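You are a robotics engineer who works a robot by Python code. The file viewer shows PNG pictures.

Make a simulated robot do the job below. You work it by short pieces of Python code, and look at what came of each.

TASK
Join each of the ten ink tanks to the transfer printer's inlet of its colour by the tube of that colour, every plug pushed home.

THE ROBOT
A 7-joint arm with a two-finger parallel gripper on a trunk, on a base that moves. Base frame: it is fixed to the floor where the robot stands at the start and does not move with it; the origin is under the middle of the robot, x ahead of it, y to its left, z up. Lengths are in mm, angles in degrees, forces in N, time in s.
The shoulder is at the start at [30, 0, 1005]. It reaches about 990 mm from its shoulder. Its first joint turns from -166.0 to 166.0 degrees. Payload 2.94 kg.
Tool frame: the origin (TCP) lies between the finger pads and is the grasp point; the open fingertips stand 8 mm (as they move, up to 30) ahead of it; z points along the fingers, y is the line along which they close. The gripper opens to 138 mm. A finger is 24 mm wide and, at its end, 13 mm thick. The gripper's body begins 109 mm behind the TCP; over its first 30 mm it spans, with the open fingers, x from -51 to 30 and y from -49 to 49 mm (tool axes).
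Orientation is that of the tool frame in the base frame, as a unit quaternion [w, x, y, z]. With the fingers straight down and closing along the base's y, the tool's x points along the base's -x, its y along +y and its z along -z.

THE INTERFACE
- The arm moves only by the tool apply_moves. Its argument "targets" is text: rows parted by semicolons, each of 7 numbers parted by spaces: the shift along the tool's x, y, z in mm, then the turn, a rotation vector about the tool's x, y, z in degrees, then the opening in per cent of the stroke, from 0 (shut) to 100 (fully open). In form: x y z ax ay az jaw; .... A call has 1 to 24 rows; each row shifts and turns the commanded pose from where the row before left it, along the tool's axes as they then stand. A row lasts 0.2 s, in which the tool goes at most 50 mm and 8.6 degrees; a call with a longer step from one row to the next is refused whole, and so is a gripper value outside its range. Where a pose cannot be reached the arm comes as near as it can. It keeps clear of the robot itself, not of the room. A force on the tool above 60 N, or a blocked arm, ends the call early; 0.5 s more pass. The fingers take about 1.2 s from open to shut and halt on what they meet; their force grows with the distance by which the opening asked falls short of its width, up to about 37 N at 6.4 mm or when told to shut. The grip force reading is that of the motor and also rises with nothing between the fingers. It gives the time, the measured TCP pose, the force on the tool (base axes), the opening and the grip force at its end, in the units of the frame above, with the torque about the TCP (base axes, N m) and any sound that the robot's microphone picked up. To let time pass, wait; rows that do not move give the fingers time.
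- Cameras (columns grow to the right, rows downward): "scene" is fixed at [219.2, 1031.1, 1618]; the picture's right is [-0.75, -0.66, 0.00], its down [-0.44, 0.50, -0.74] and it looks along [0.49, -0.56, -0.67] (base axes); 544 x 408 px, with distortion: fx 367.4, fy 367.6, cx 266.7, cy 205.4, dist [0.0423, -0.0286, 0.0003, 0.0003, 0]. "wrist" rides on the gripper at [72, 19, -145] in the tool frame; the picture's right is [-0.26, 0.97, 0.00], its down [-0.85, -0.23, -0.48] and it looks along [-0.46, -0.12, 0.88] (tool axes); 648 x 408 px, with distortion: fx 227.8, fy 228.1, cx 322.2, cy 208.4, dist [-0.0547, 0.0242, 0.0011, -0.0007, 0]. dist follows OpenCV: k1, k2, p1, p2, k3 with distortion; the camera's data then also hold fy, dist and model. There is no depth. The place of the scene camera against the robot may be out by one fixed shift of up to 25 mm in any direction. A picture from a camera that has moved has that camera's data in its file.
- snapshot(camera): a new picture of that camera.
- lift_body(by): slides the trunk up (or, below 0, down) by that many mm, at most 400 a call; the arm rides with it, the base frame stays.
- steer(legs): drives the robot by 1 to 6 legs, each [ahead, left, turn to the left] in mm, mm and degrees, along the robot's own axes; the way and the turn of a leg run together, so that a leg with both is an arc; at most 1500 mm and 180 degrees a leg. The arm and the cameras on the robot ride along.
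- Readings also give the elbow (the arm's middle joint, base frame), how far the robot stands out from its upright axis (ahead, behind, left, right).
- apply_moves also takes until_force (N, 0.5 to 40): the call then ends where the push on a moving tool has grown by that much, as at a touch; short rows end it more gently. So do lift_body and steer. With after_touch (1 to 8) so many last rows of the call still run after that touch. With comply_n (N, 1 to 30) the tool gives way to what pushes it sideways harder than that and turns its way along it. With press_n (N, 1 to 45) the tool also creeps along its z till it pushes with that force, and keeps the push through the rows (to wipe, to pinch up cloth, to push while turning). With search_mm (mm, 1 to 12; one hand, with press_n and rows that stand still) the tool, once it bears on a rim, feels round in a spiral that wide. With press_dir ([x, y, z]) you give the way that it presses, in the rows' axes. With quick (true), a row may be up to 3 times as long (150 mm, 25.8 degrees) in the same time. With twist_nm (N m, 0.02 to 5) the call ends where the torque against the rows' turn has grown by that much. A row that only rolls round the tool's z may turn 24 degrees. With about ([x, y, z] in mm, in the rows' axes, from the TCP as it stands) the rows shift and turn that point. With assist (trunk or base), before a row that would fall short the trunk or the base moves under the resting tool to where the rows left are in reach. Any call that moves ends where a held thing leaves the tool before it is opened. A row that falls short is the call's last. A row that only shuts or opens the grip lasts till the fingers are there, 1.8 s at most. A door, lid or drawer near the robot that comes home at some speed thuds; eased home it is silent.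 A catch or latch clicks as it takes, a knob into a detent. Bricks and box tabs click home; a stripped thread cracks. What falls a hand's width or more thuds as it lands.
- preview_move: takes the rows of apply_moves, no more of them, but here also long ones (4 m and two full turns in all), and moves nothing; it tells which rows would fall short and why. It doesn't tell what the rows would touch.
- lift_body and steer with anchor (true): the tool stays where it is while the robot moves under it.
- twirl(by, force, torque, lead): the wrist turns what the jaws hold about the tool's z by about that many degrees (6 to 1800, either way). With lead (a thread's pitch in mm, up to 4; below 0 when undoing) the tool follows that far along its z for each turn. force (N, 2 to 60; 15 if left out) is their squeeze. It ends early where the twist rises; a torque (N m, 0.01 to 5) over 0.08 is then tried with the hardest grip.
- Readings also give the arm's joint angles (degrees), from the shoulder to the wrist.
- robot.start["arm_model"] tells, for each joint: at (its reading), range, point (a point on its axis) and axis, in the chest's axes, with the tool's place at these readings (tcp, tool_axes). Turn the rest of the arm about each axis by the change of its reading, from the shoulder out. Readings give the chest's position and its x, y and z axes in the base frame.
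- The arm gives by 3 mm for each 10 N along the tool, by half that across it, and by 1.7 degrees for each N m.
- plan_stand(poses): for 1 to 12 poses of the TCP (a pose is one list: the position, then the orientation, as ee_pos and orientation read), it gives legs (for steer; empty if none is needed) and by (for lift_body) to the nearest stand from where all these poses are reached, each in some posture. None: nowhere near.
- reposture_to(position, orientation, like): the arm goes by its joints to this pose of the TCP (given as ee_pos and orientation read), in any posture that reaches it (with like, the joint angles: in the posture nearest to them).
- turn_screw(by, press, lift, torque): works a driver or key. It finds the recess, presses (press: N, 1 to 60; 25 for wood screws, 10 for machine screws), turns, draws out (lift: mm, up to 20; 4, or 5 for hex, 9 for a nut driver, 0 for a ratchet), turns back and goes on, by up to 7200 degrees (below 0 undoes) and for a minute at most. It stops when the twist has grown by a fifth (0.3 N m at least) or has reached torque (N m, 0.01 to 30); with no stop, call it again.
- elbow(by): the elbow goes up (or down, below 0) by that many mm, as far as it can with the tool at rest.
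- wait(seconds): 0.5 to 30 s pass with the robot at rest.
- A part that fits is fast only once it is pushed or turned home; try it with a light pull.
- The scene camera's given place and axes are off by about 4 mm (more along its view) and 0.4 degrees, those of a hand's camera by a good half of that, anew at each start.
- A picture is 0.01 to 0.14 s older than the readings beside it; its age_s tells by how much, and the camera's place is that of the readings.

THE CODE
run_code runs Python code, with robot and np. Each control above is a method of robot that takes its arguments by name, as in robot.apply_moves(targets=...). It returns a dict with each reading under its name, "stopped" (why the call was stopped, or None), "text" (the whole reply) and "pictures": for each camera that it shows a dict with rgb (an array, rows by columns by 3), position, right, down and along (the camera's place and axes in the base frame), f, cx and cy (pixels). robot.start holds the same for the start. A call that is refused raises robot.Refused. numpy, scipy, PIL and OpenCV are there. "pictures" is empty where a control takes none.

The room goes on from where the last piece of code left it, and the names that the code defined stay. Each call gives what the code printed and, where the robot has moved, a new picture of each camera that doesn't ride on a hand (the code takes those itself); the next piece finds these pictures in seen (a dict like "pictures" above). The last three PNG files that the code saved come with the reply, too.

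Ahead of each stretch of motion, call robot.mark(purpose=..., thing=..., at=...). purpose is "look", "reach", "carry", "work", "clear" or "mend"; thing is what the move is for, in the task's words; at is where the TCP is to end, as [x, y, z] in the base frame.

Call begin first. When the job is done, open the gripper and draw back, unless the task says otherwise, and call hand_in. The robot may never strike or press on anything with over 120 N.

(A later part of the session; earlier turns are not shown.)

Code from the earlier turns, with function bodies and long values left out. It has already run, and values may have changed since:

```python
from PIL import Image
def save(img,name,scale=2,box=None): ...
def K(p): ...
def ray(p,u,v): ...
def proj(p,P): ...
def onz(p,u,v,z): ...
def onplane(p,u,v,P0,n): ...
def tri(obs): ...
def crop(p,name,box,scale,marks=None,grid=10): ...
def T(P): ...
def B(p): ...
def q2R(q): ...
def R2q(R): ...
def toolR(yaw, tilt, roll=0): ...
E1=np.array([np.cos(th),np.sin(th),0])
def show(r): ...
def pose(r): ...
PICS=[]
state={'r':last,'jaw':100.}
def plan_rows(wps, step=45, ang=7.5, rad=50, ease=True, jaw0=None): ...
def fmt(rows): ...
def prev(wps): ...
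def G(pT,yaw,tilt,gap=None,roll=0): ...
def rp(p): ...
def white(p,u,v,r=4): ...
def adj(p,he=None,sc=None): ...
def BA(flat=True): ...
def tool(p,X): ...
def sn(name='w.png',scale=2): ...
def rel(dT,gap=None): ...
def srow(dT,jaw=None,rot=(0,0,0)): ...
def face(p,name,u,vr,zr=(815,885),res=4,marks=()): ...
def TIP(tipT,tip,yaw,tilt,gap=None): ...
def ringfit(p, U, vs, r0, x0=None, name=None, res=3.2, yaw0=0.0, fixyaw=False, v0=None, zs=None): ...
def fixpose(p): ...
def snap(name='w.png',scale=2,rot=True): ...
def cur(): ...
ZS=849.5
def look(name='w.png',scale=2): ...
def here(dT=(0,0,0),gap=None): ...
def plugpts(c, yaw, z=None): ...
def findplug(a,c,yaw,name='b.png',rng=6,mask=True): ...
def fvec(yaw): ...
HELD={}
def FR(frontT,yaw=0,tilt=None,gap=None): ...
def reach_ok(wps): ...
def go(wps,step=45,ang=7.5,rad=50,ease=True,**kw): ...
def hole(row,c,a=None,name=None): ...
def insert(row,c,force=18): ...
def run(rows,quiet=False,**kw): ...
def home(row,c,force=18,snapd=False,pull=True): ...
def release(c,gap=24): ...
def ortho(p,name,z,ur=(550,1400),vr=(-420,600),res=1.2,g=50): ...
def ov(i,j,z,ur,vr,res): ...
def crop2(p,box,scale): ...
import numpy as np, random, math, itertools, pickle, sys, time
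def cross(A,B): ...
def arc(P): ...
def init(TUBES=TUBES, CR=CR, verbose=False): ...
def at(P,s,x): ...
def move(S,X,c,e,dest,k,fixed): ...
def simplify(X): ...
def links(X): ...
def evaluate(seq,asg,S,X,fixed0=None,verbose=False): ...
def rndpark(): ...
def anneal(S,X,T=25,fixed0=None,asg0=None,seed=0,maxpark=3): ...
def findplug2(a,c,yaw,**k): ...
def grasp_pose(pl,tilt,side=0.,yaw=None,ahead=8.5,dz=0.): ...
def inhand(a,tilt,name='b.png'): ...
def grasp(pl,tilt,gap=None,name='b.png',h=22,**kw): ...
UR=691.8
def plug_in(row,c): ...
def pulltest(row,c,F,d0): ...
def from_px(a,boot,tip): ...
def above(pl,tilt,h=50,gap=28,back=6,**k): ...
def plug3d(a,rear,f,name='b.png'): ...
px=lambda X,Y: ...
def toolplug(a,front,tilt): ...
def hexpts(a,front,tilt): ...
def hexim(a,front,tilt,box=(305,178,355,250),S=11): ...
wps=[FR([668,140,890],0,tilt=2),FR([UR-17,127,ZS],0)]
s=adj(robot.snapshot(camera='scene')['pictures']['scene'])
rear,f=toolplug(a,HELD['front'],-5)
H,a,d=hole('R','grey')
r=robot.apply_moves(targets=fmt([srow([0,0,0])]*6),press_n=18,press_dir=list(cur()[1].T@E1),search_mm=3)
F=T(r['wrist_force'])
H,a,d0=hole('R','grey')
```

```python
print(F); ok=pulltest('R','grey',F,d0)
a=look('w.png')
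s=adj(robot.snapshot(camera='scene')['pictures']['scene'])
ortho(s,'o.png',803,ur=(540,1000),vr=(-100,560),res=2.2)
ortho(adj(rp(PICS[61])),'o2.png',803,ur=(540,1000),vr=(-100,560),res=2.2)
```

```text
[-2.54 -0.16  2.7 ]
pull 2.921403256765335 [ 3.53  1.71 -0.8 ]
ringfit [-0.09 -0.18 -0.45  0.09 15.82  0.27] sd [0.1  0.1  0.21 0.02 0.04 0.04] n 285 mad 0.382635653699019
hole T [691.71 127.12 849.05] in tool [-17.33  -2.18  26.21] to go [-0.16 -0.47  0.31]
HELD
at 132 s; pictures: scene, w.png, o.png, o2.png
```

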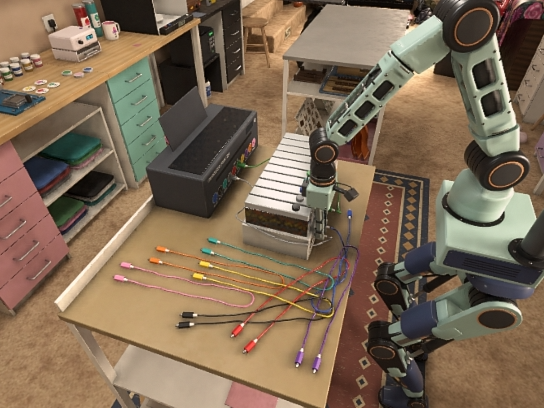

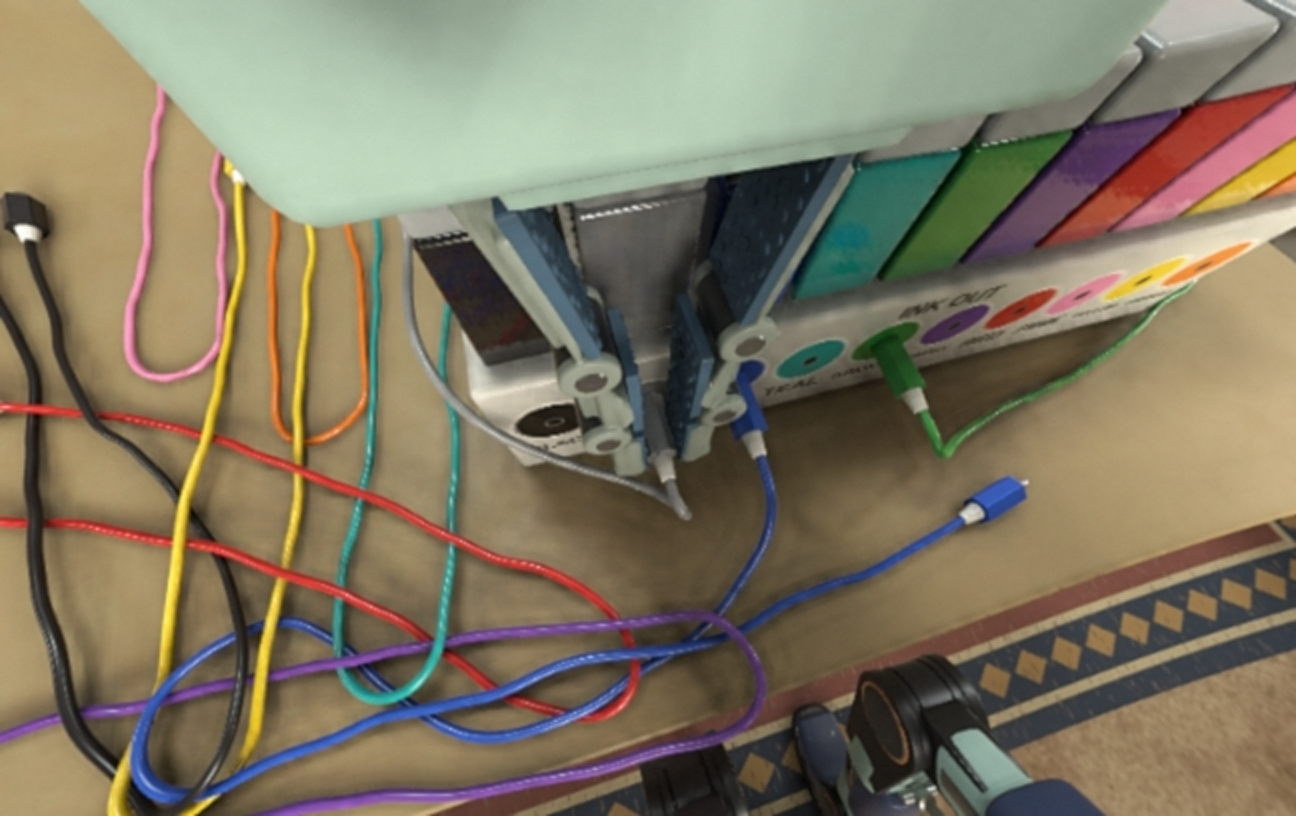

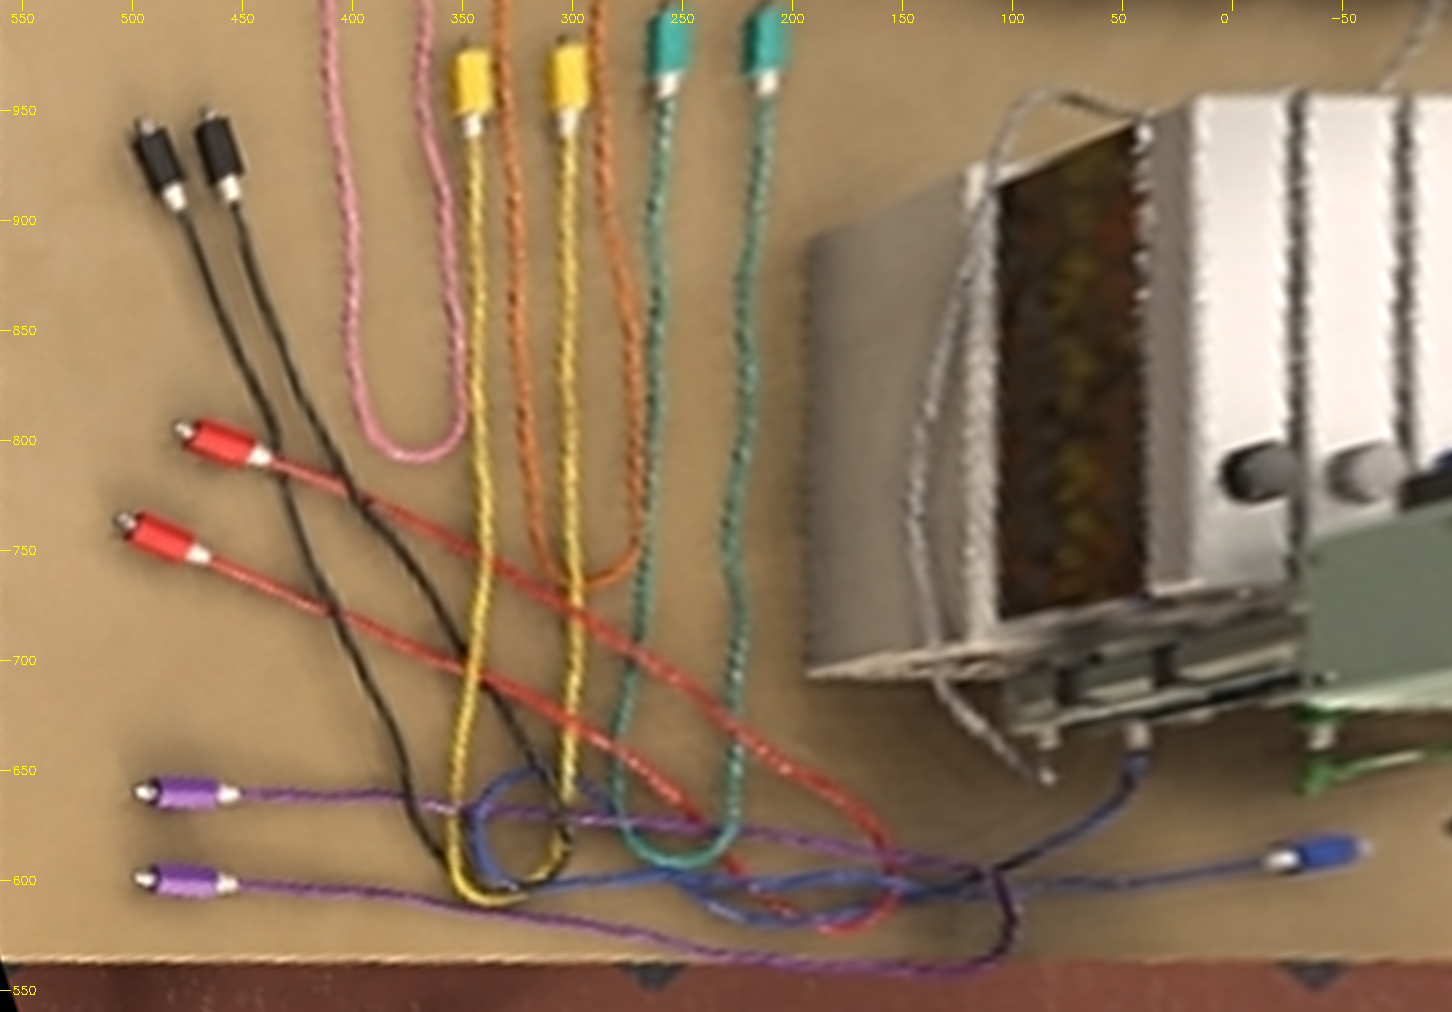

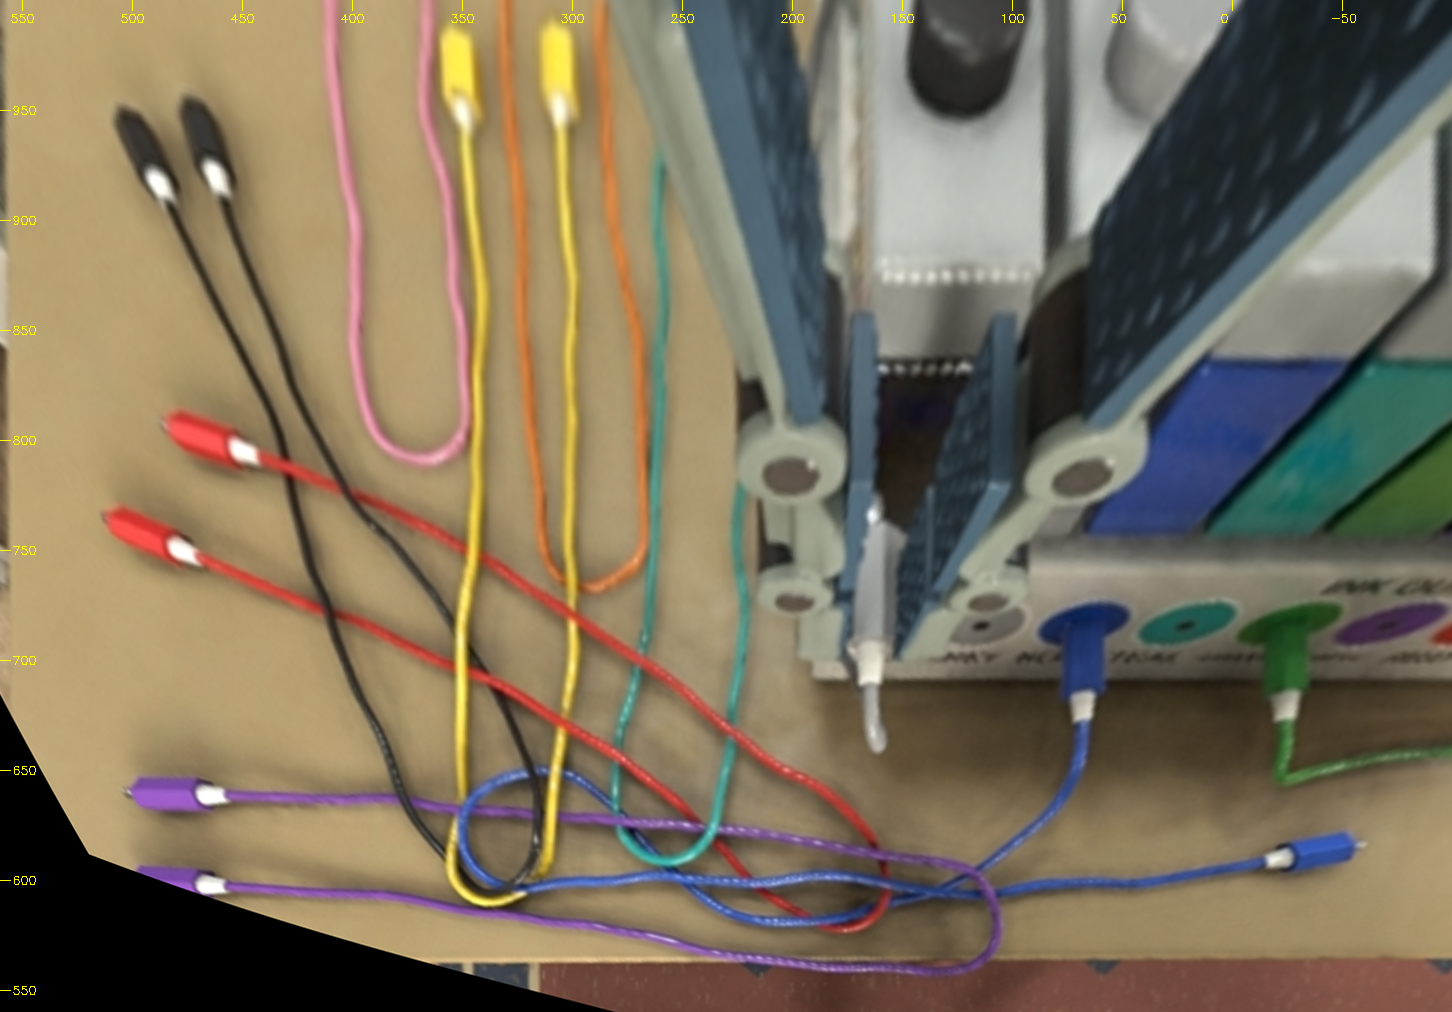

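```python
release('grey')
pl=np.array([598,467,90.])
robot.mark(purpose='reach',thing='purple tube plug',at=list(grasp_pose(pl,12,dz=-1.5)[0]))
P,R=cur()
wps=[here((-6,0,45)),G([625,300,925],45,8,28),above(pl,12,h=45)]
r=go(wps,rad=45)
a=look('w.png')
pl=findplug2(a,pl[:2],pl[2])
```

```text
t 136.7 stop None TCP(T) [594.7  463.15 879.4 ] F(T) [ 1.02  0.13 -0.4 ] tq [-0.03, -0.02, 0.01] gap 27.8 ff 0.0
  joints [-34.1, 37.9, 25.5, 101.7, -14.5, 34.4, -24.2] elbow [ 497.23  153.3  1368.9 ] chest [ 273.5    2.1 1104.1] base [252.4, 103.0, 22.7] out [376.0, 283.0, 483.0, 283.0]
plug rear [600.  464.5  87. ] score 2.29
plug rear [600.  464.5  87. ] score 2.29
at 137 s; pictures: scene, w.png, b.png
```

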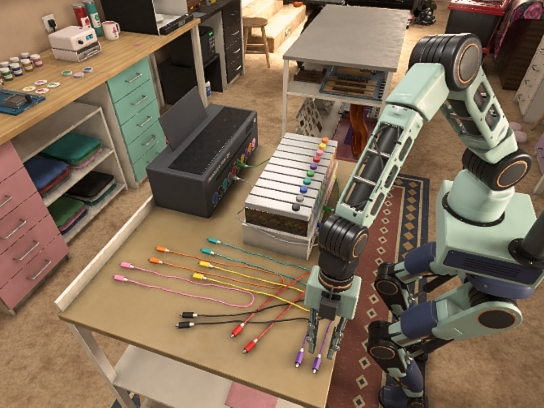

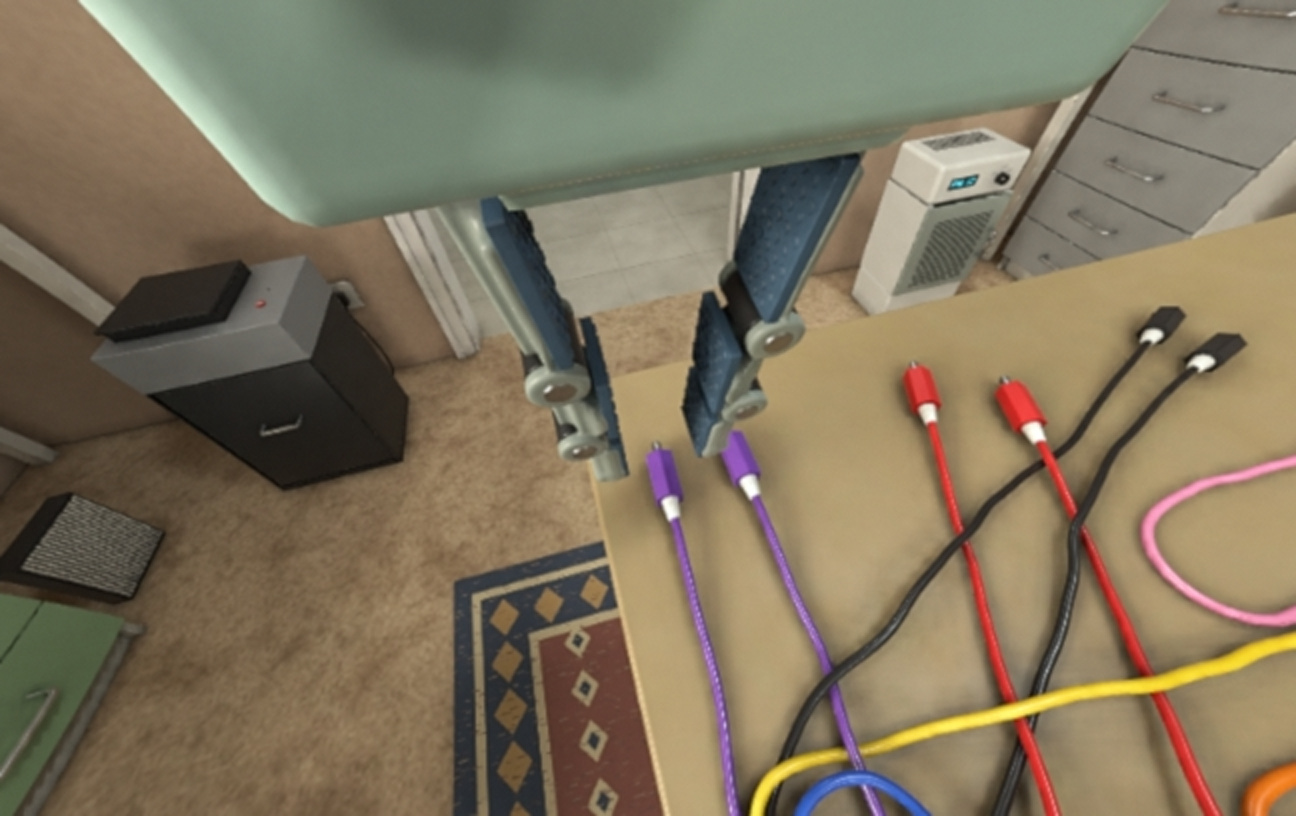

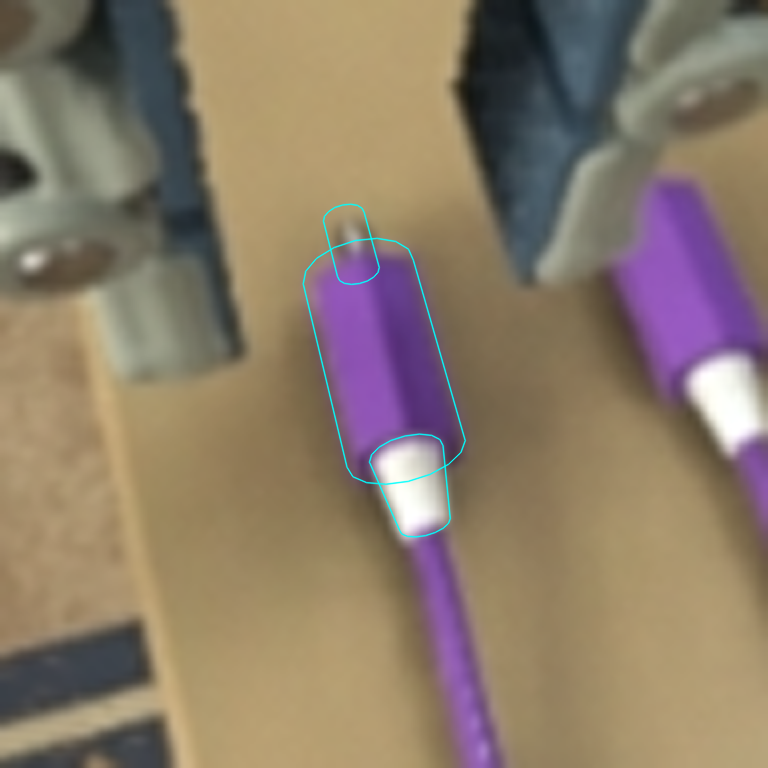

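```python
a=grasp(pl,12,gap=26,dz=-1.3)
print(HELD)
def FT(frontT,yaw,tilt): return FR(frontT,yaw,tilt=tilt)
wps=[here((3,-5,50)),FT([625,420,1000],88,30),FT([670,330,1200],88,60),FT([695,270,1380],88,80)]
prev(wps+[FT([695,250,1600],88,90),FT([680,230,1680],88,95)])
```

```text
t 138.8 stop None TCP(T) [598.63 466.73 831.  ] F(T) [-0.5   0.63  0.5 ] tq [0.0, 0.0, 0.04] gap 15.5 ff 36.9
  joints [-37.3, 43.0, 21.6, 101.7, -16.5, 28.1, -20.4] elbow [ 505.13  180.84 1344.5 ] chest [ 273.5    2.1 1104. ] base [252.4, 103.0, 22.7] out [378.0, 283.0, 486.0, 283.0]
grasp err [ 0.26  0.29 -0.97]
plug rear [600.26 463.63  81.94] score 2.28
front in tool [-17.18  -1.85  28.66] yaw diff -5.25
{'tilt': 12, 'front': array([-17.18,  -2.  ,  28.66])}
preview: every row is in reach
at 139 s; pictures: scene, b.png
```

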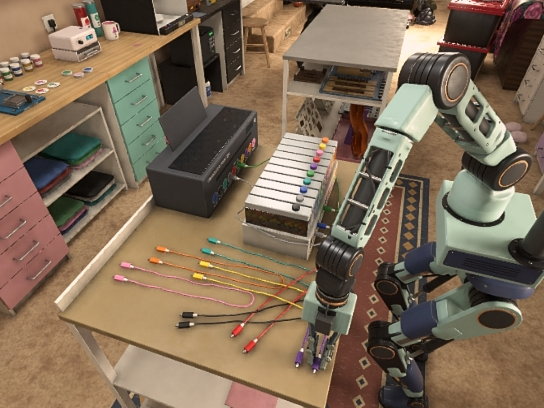

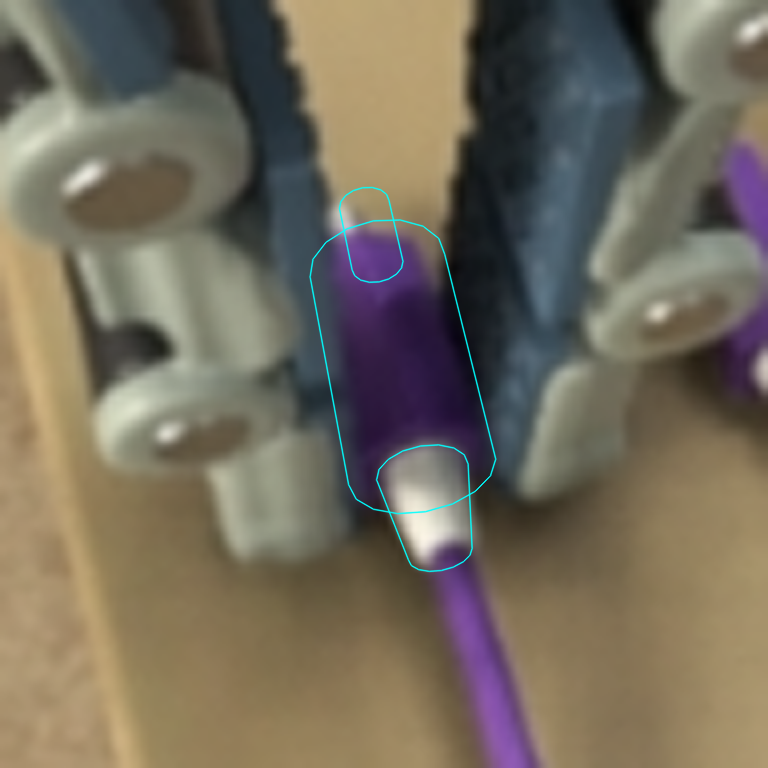

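```python
robot.mark(purpose='carry',thing='purple tube, drawn out of the pile',at=list(wps[-1][0]))
r=go(wps,step=42,rad=60)
def scn(name='d.png',box=(200,0,420,390),sc=3.6,marks=None):
    s=adj(robot.snapshot(camera='scene')['pictures']['scene'])
    if name: crop(s,name,box,sc,marks=marks,grid=20)
    return s
s=scn();crop(s,'e.png',(260,230,380,380),9)
a=look('w.png')
```

```text
t 142.5 stop None TCP(T) [ 687.71  234.99 1369.4 ] F(T) [ 0.17  0.15 -0.2 ] tq [-0.02, -0.01, -0.03] gap 15.5 ff 36.4
  joints [82.2, 34.9, 106.1, 103.9, 46.2, 58.6, -86.8] elbow [ 365.35 -190.21 1404.2 ] chest [ 273.5    2.1 1103.7] base [252.3, 103.0, 22.7] out [461.0, 283.0, 283.0, 283.0]
at 142 s; pictures: scene, d.png, e.png, w.png
```

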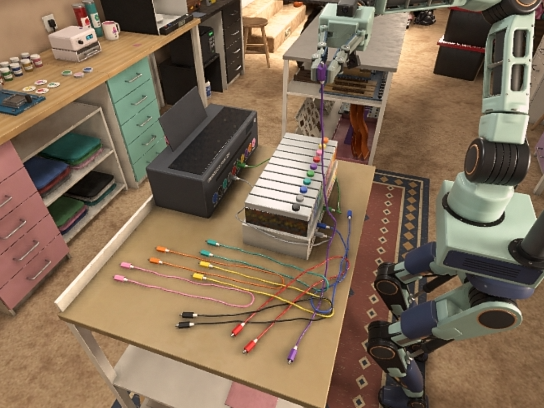

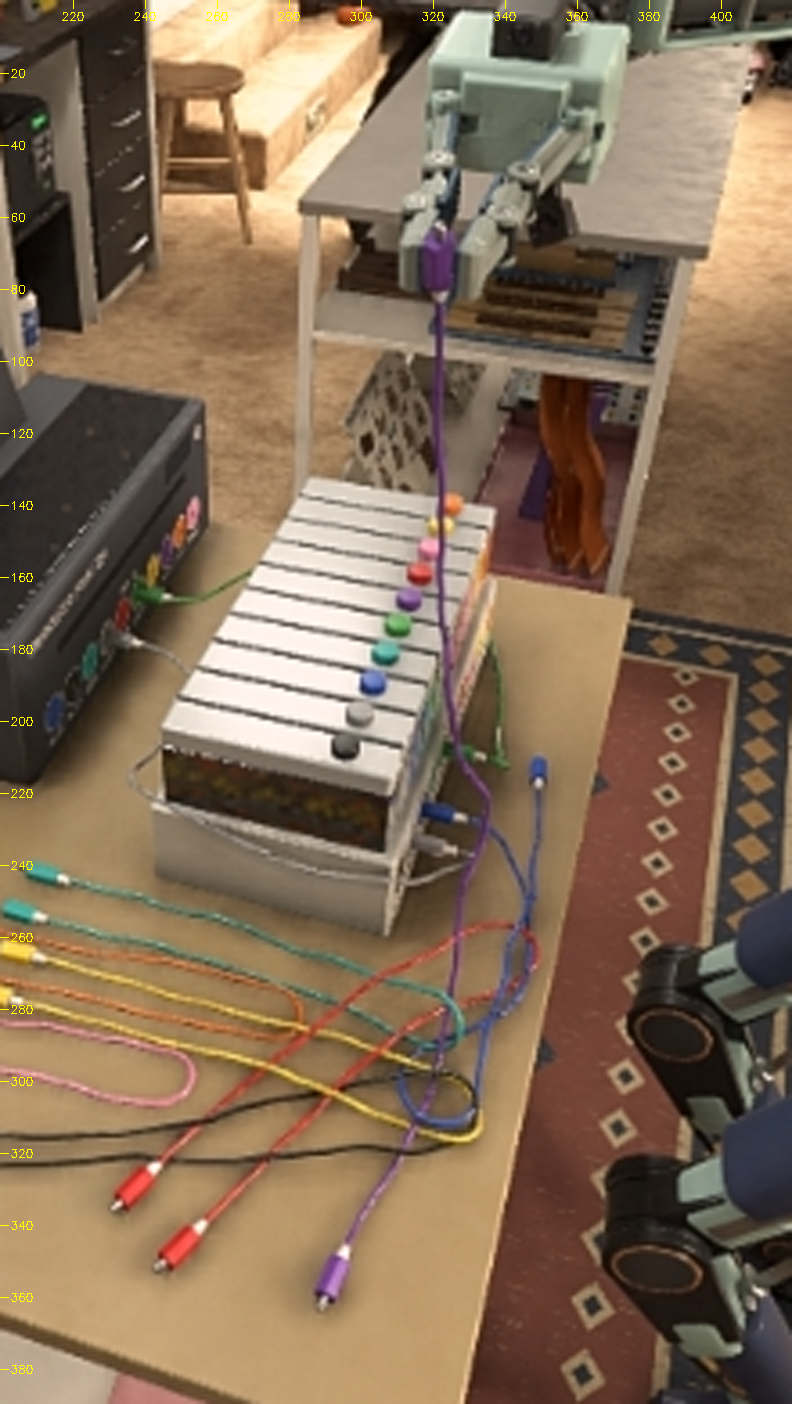

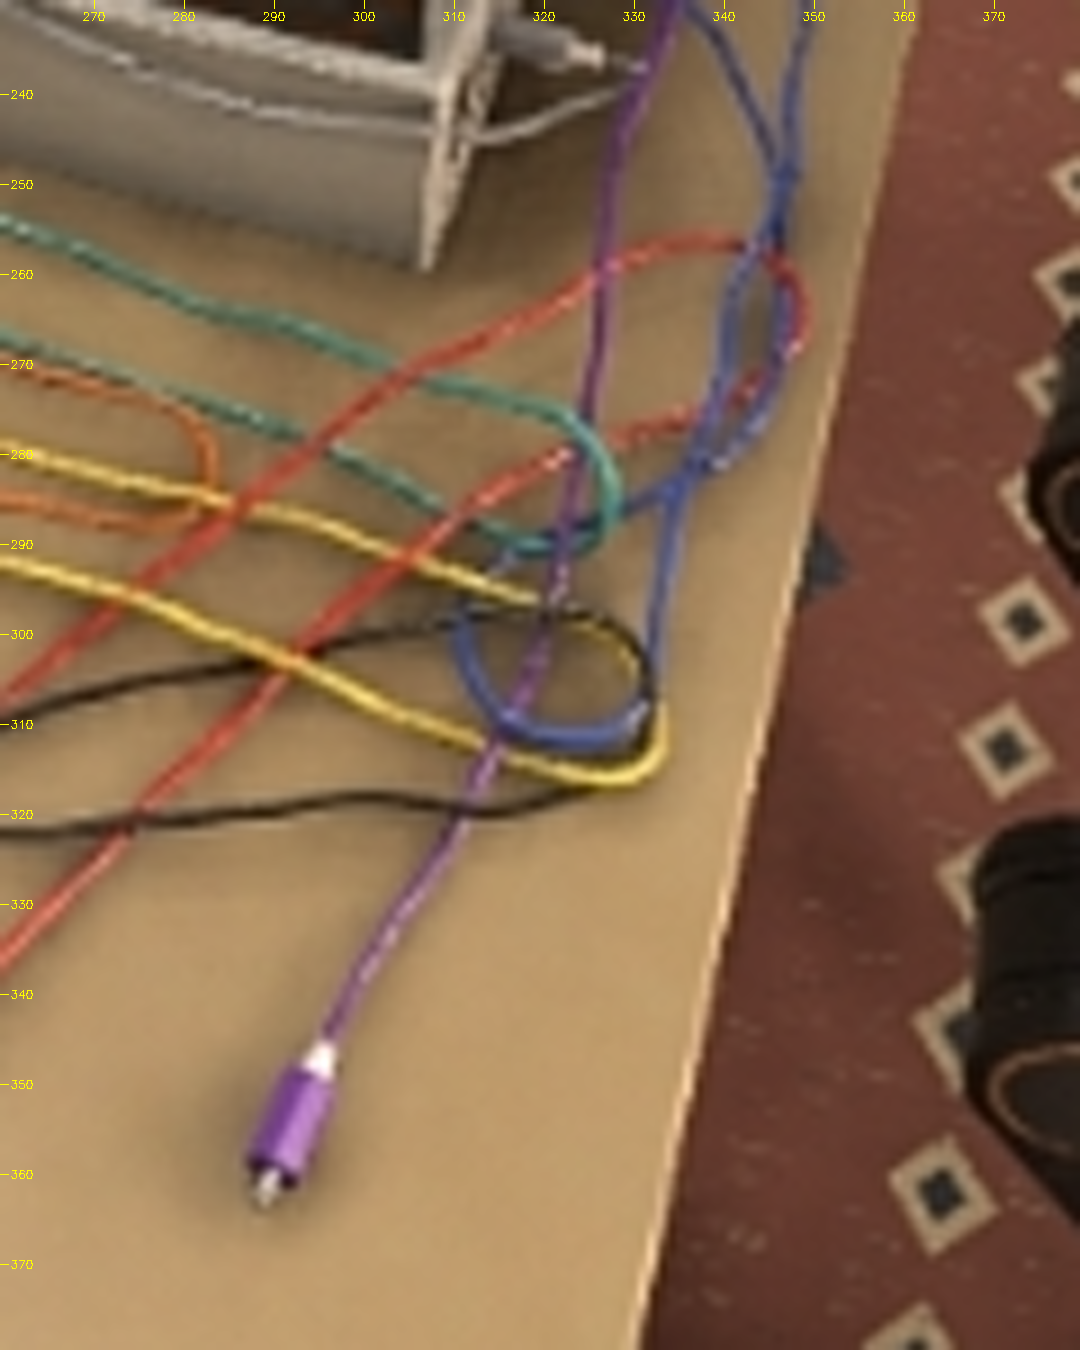

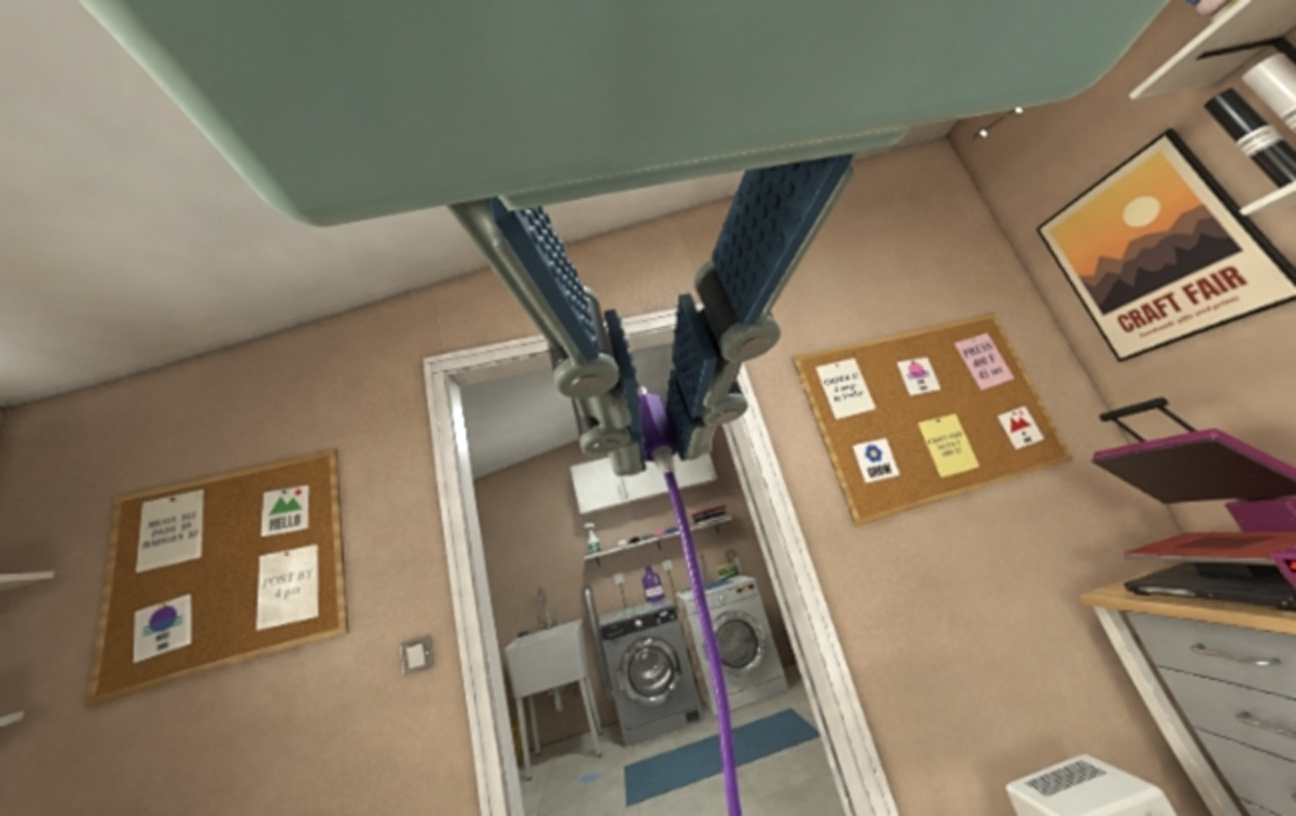

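```python
wps=[FT([692,235,1540],85,88)]
robot.mark(purpose='carry',thing='purple tube, drawn out of the pile',at=list(wps[-1][0]))
r=go(wps,step=22)
s=scn();crop(s,'e.png',(260,230,380,380),9)
```

```text
t 144.6 stop None TCP(T) [ 688.36  208.31 1521.8 ] F(T) [-0.83  0.88 -0.7 ] tq [-0.01, 0.01, 0.02] gap 15.5 ff 36.7
  joints [85.1, 32.8, 112.6, 87.1, 49.3, 62.9, -72.6] elbow [ 352.47 -176.17 1411.1 ] chest [ 273.45    2.23 1104.2 ] base [252.4, 103.0, 22.7] out [454.0, 283.0, 283.0, 283.0]
at 145 s; pictures: scene, d.png, e.png
```

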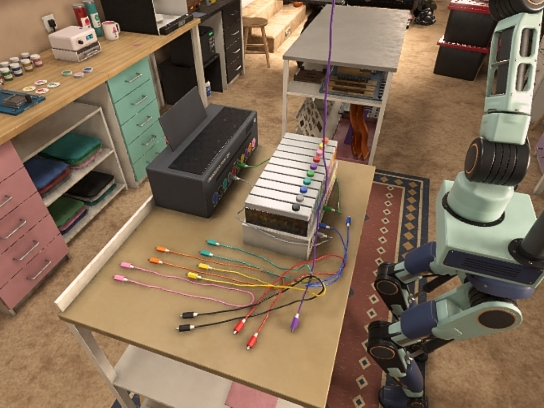

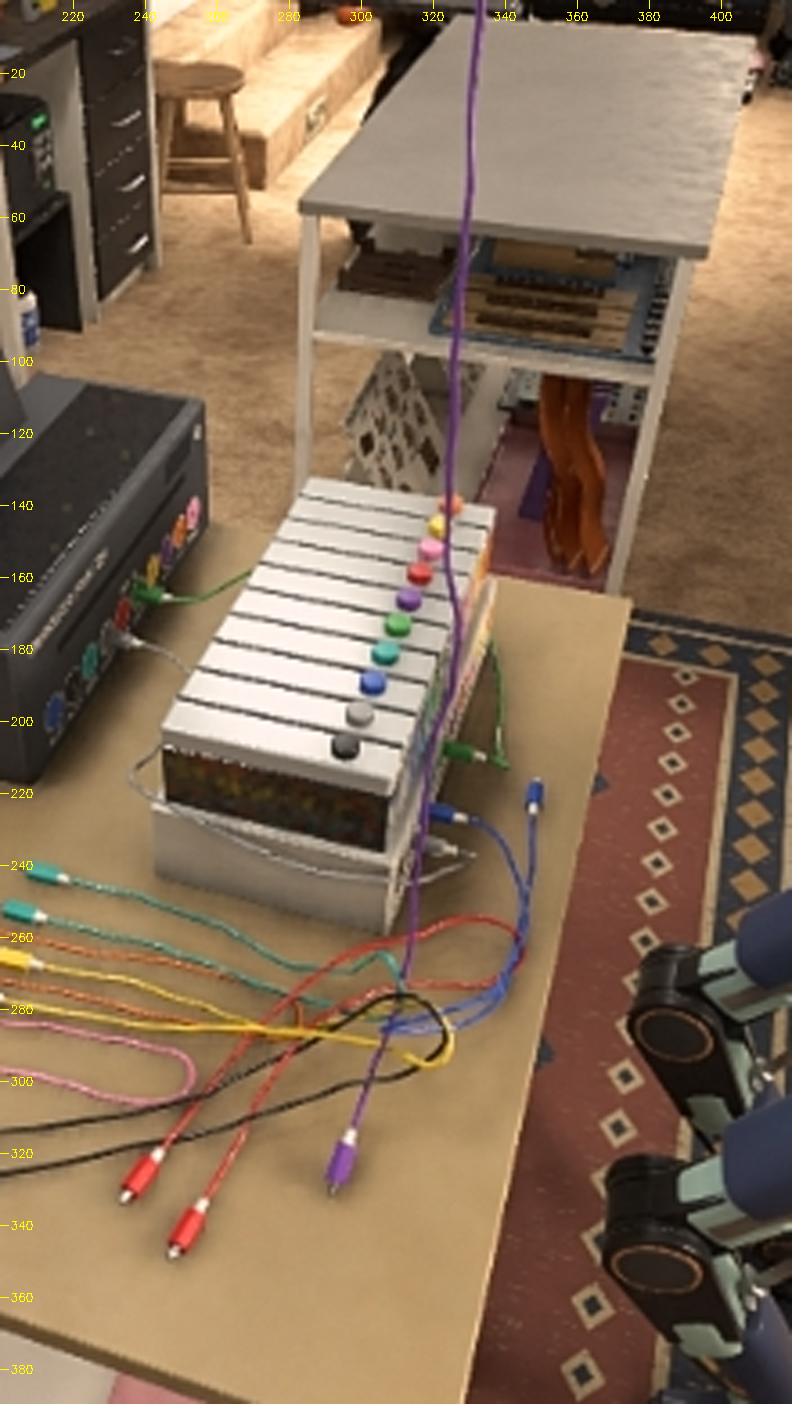

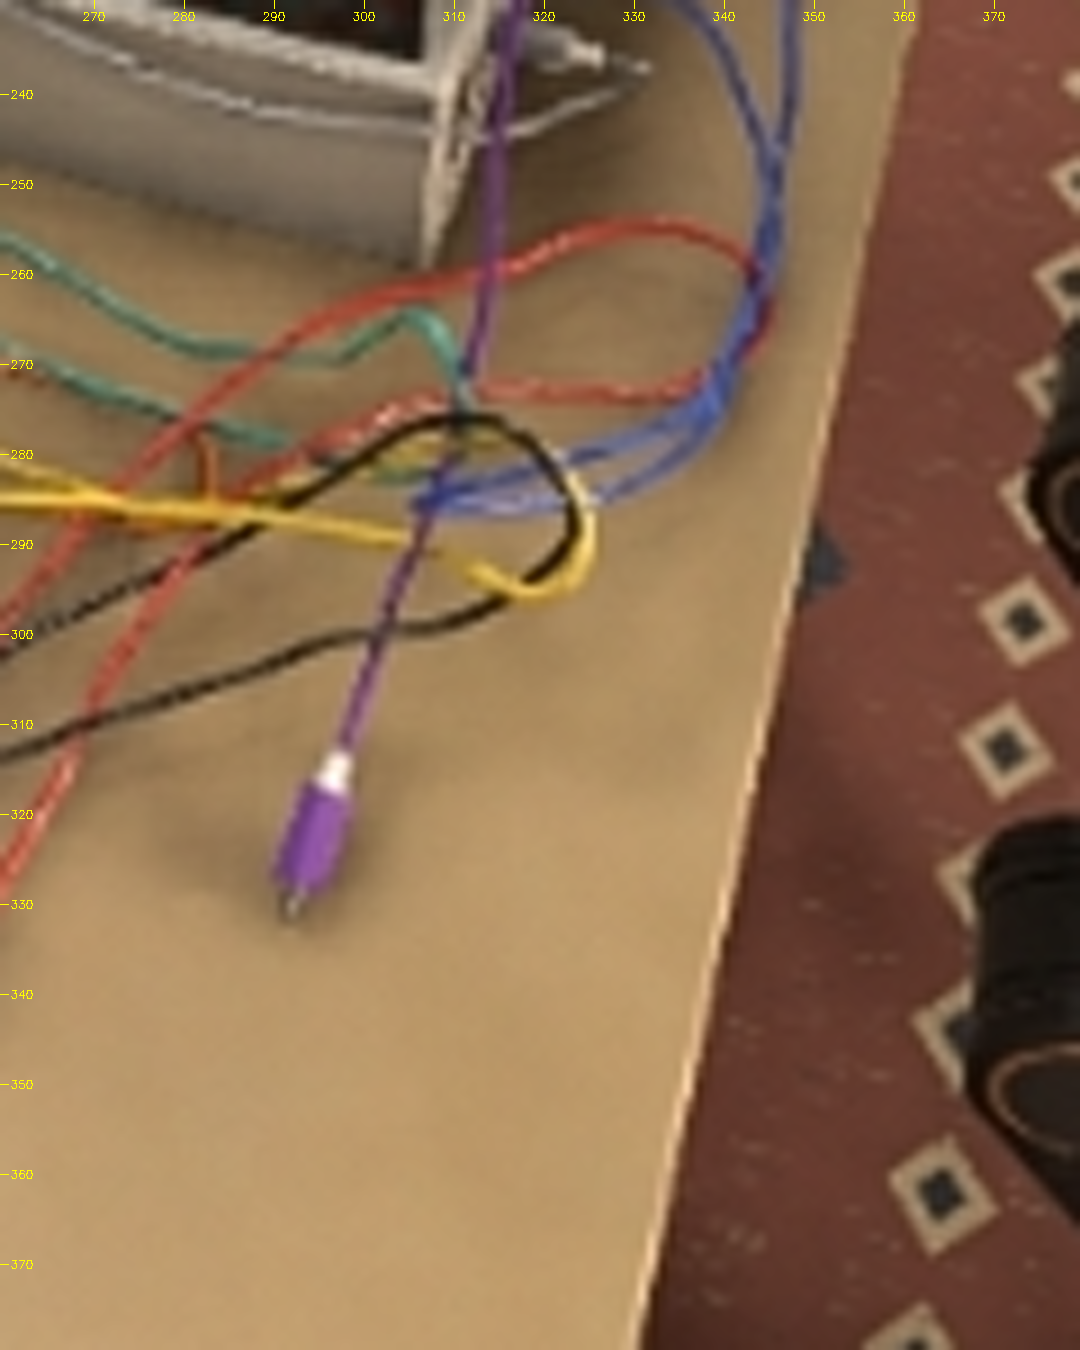

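```python
wps=[FT([688,245,1690],85,103)]
robot.mark(purpose='carry',thing='purple tube, drawn out of the pile',at=list(wps[-1][0]))
r=go(wps,step=20)
s=scn();crop(s,'e.png',(250,190,380,360),8)
```

```text
t 147.2 stop None TCP(T) [ 682.28  224.24 1664.8 ] F(T) [ 0.41 -0.06 -0.5 ] tq [-0.03, 0.0, 0.0] gap 15.5 ff 36.9
  joints [75.0, 29.7, 111.4, 71.4, 57.6, 57.6, -66.7] elbow [ 378.75 -149.57 1423.1 ] chest [ 273.5    2.1 1104. ] base [252.4, 103.0, 22.7] out [449.0, 283.0, 283.0, 283.0]
at 147 s; pictures: scene, d.png, e.png
```

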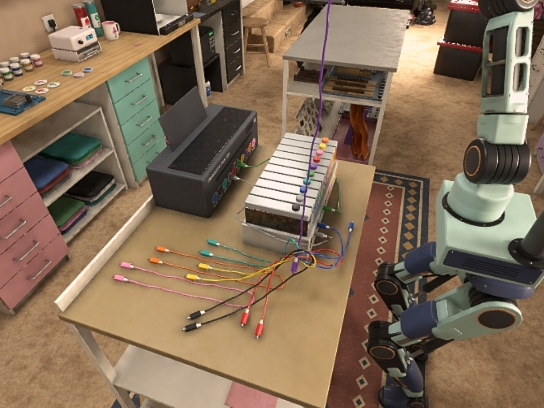

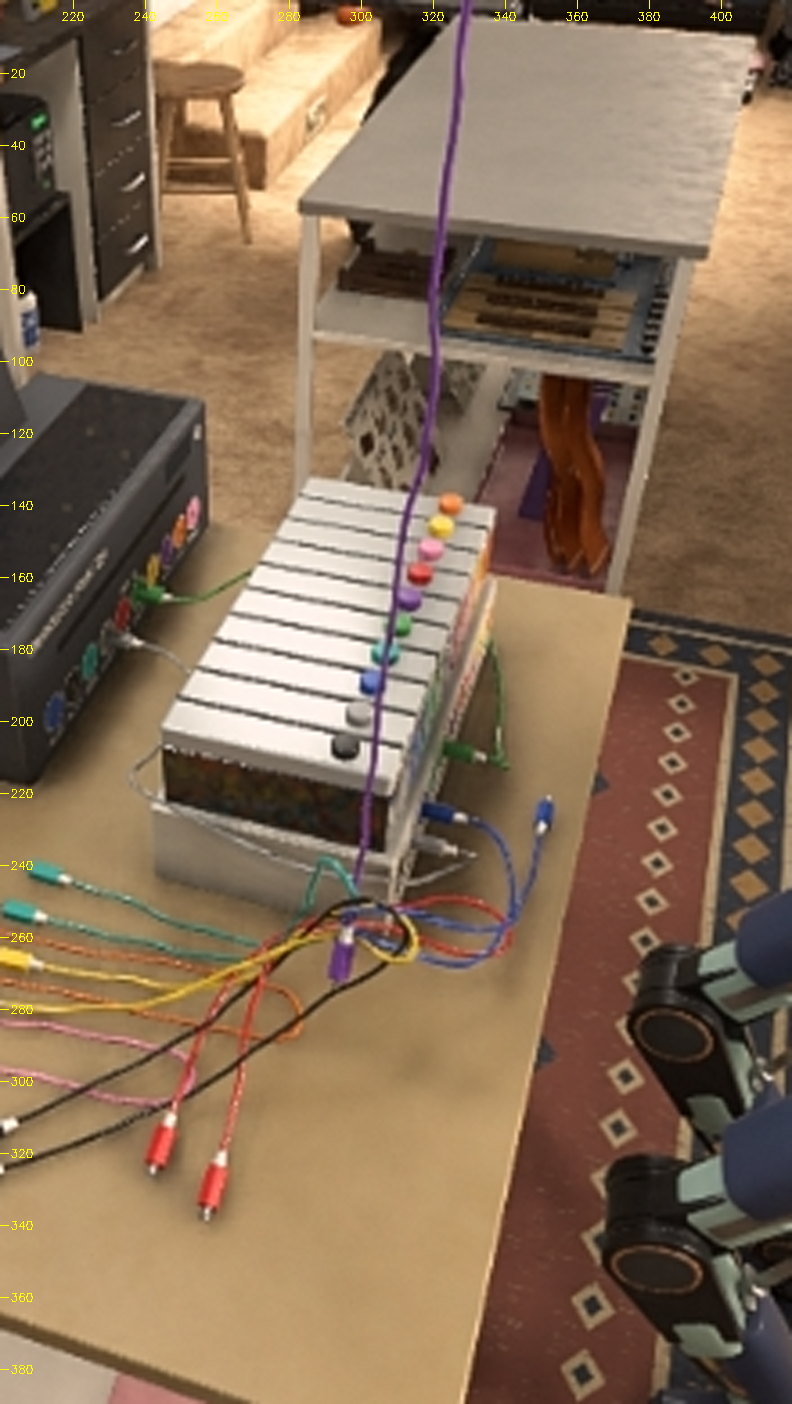

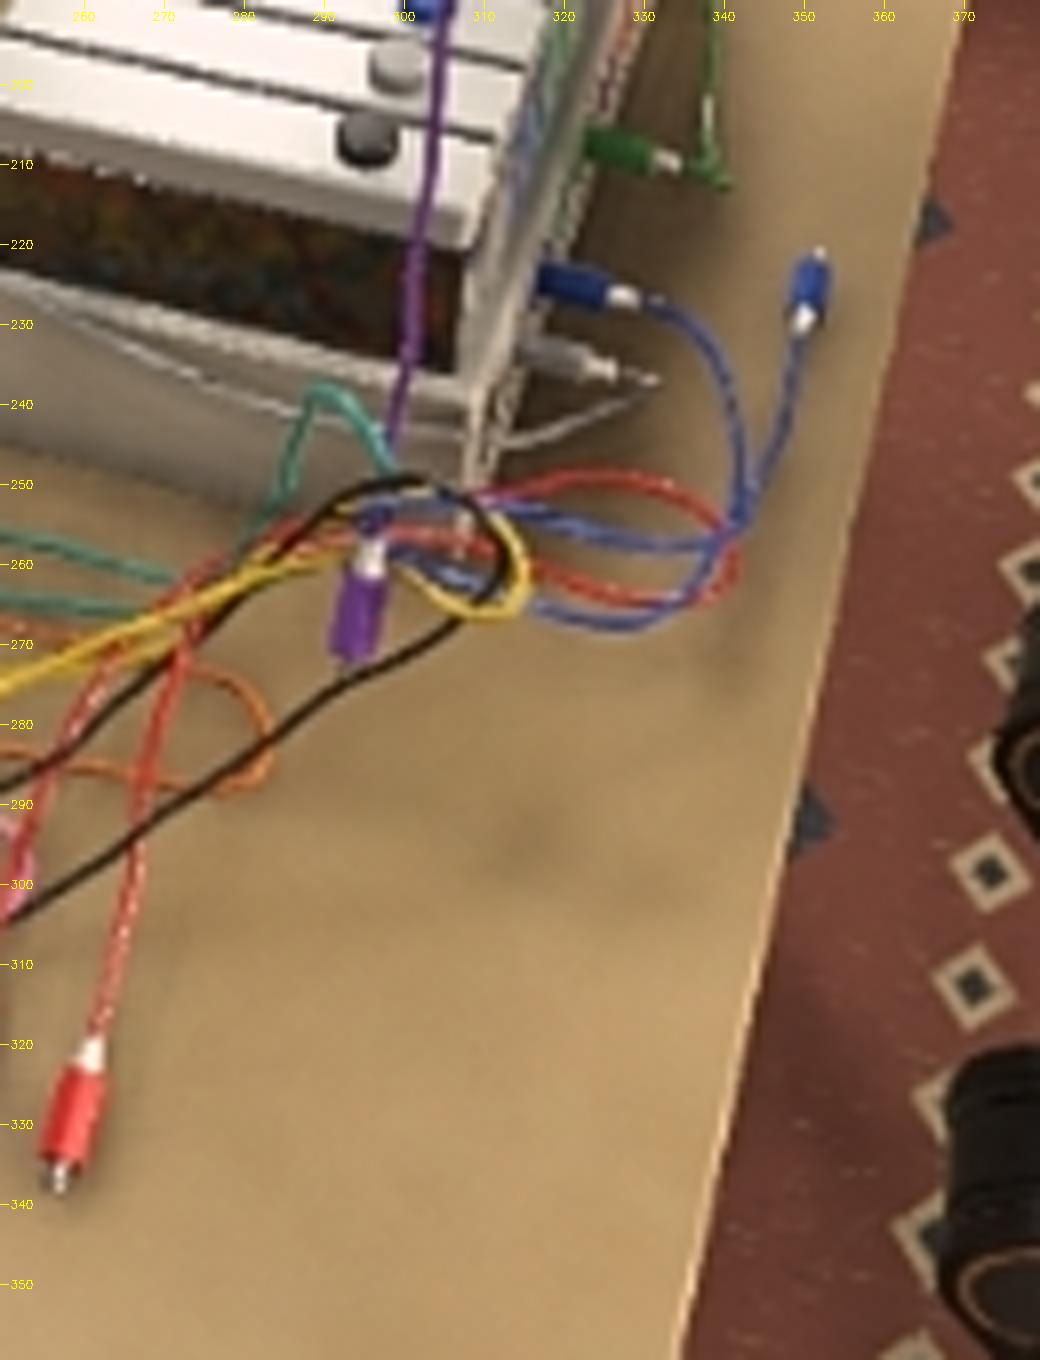

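```python
ims=[adj(robot.snapshot(camera='scene')['pictures']['scene']) for i in range(4)]
print([np.abs(ims[0]['rgb'].astype(float)-i['rgb']).mean() for i in ims])
s2=dict(ims[0]);s2['rgb']=np.mean([i['rgb'] for i in ims],0).astype(np.uint8)
crop(s2,'e.png',(268,230,328,285),22)
for z in (850,880,910,940): print(z,T(onz(s2,296,258,z)))
```

```text
[np.float64(0.0), np.float64(0.7982056180315263), np.float64(0.7975072688389081), np.float64(0.7975448144944253)]
850 [715.88 236.91 850.  ]
880 [710.43 261.83 880.  ]
910 [704.97 286.75 910.  ]
940 [699.52 311.67 940.  ]
at 148 s; pictures: e.png
```

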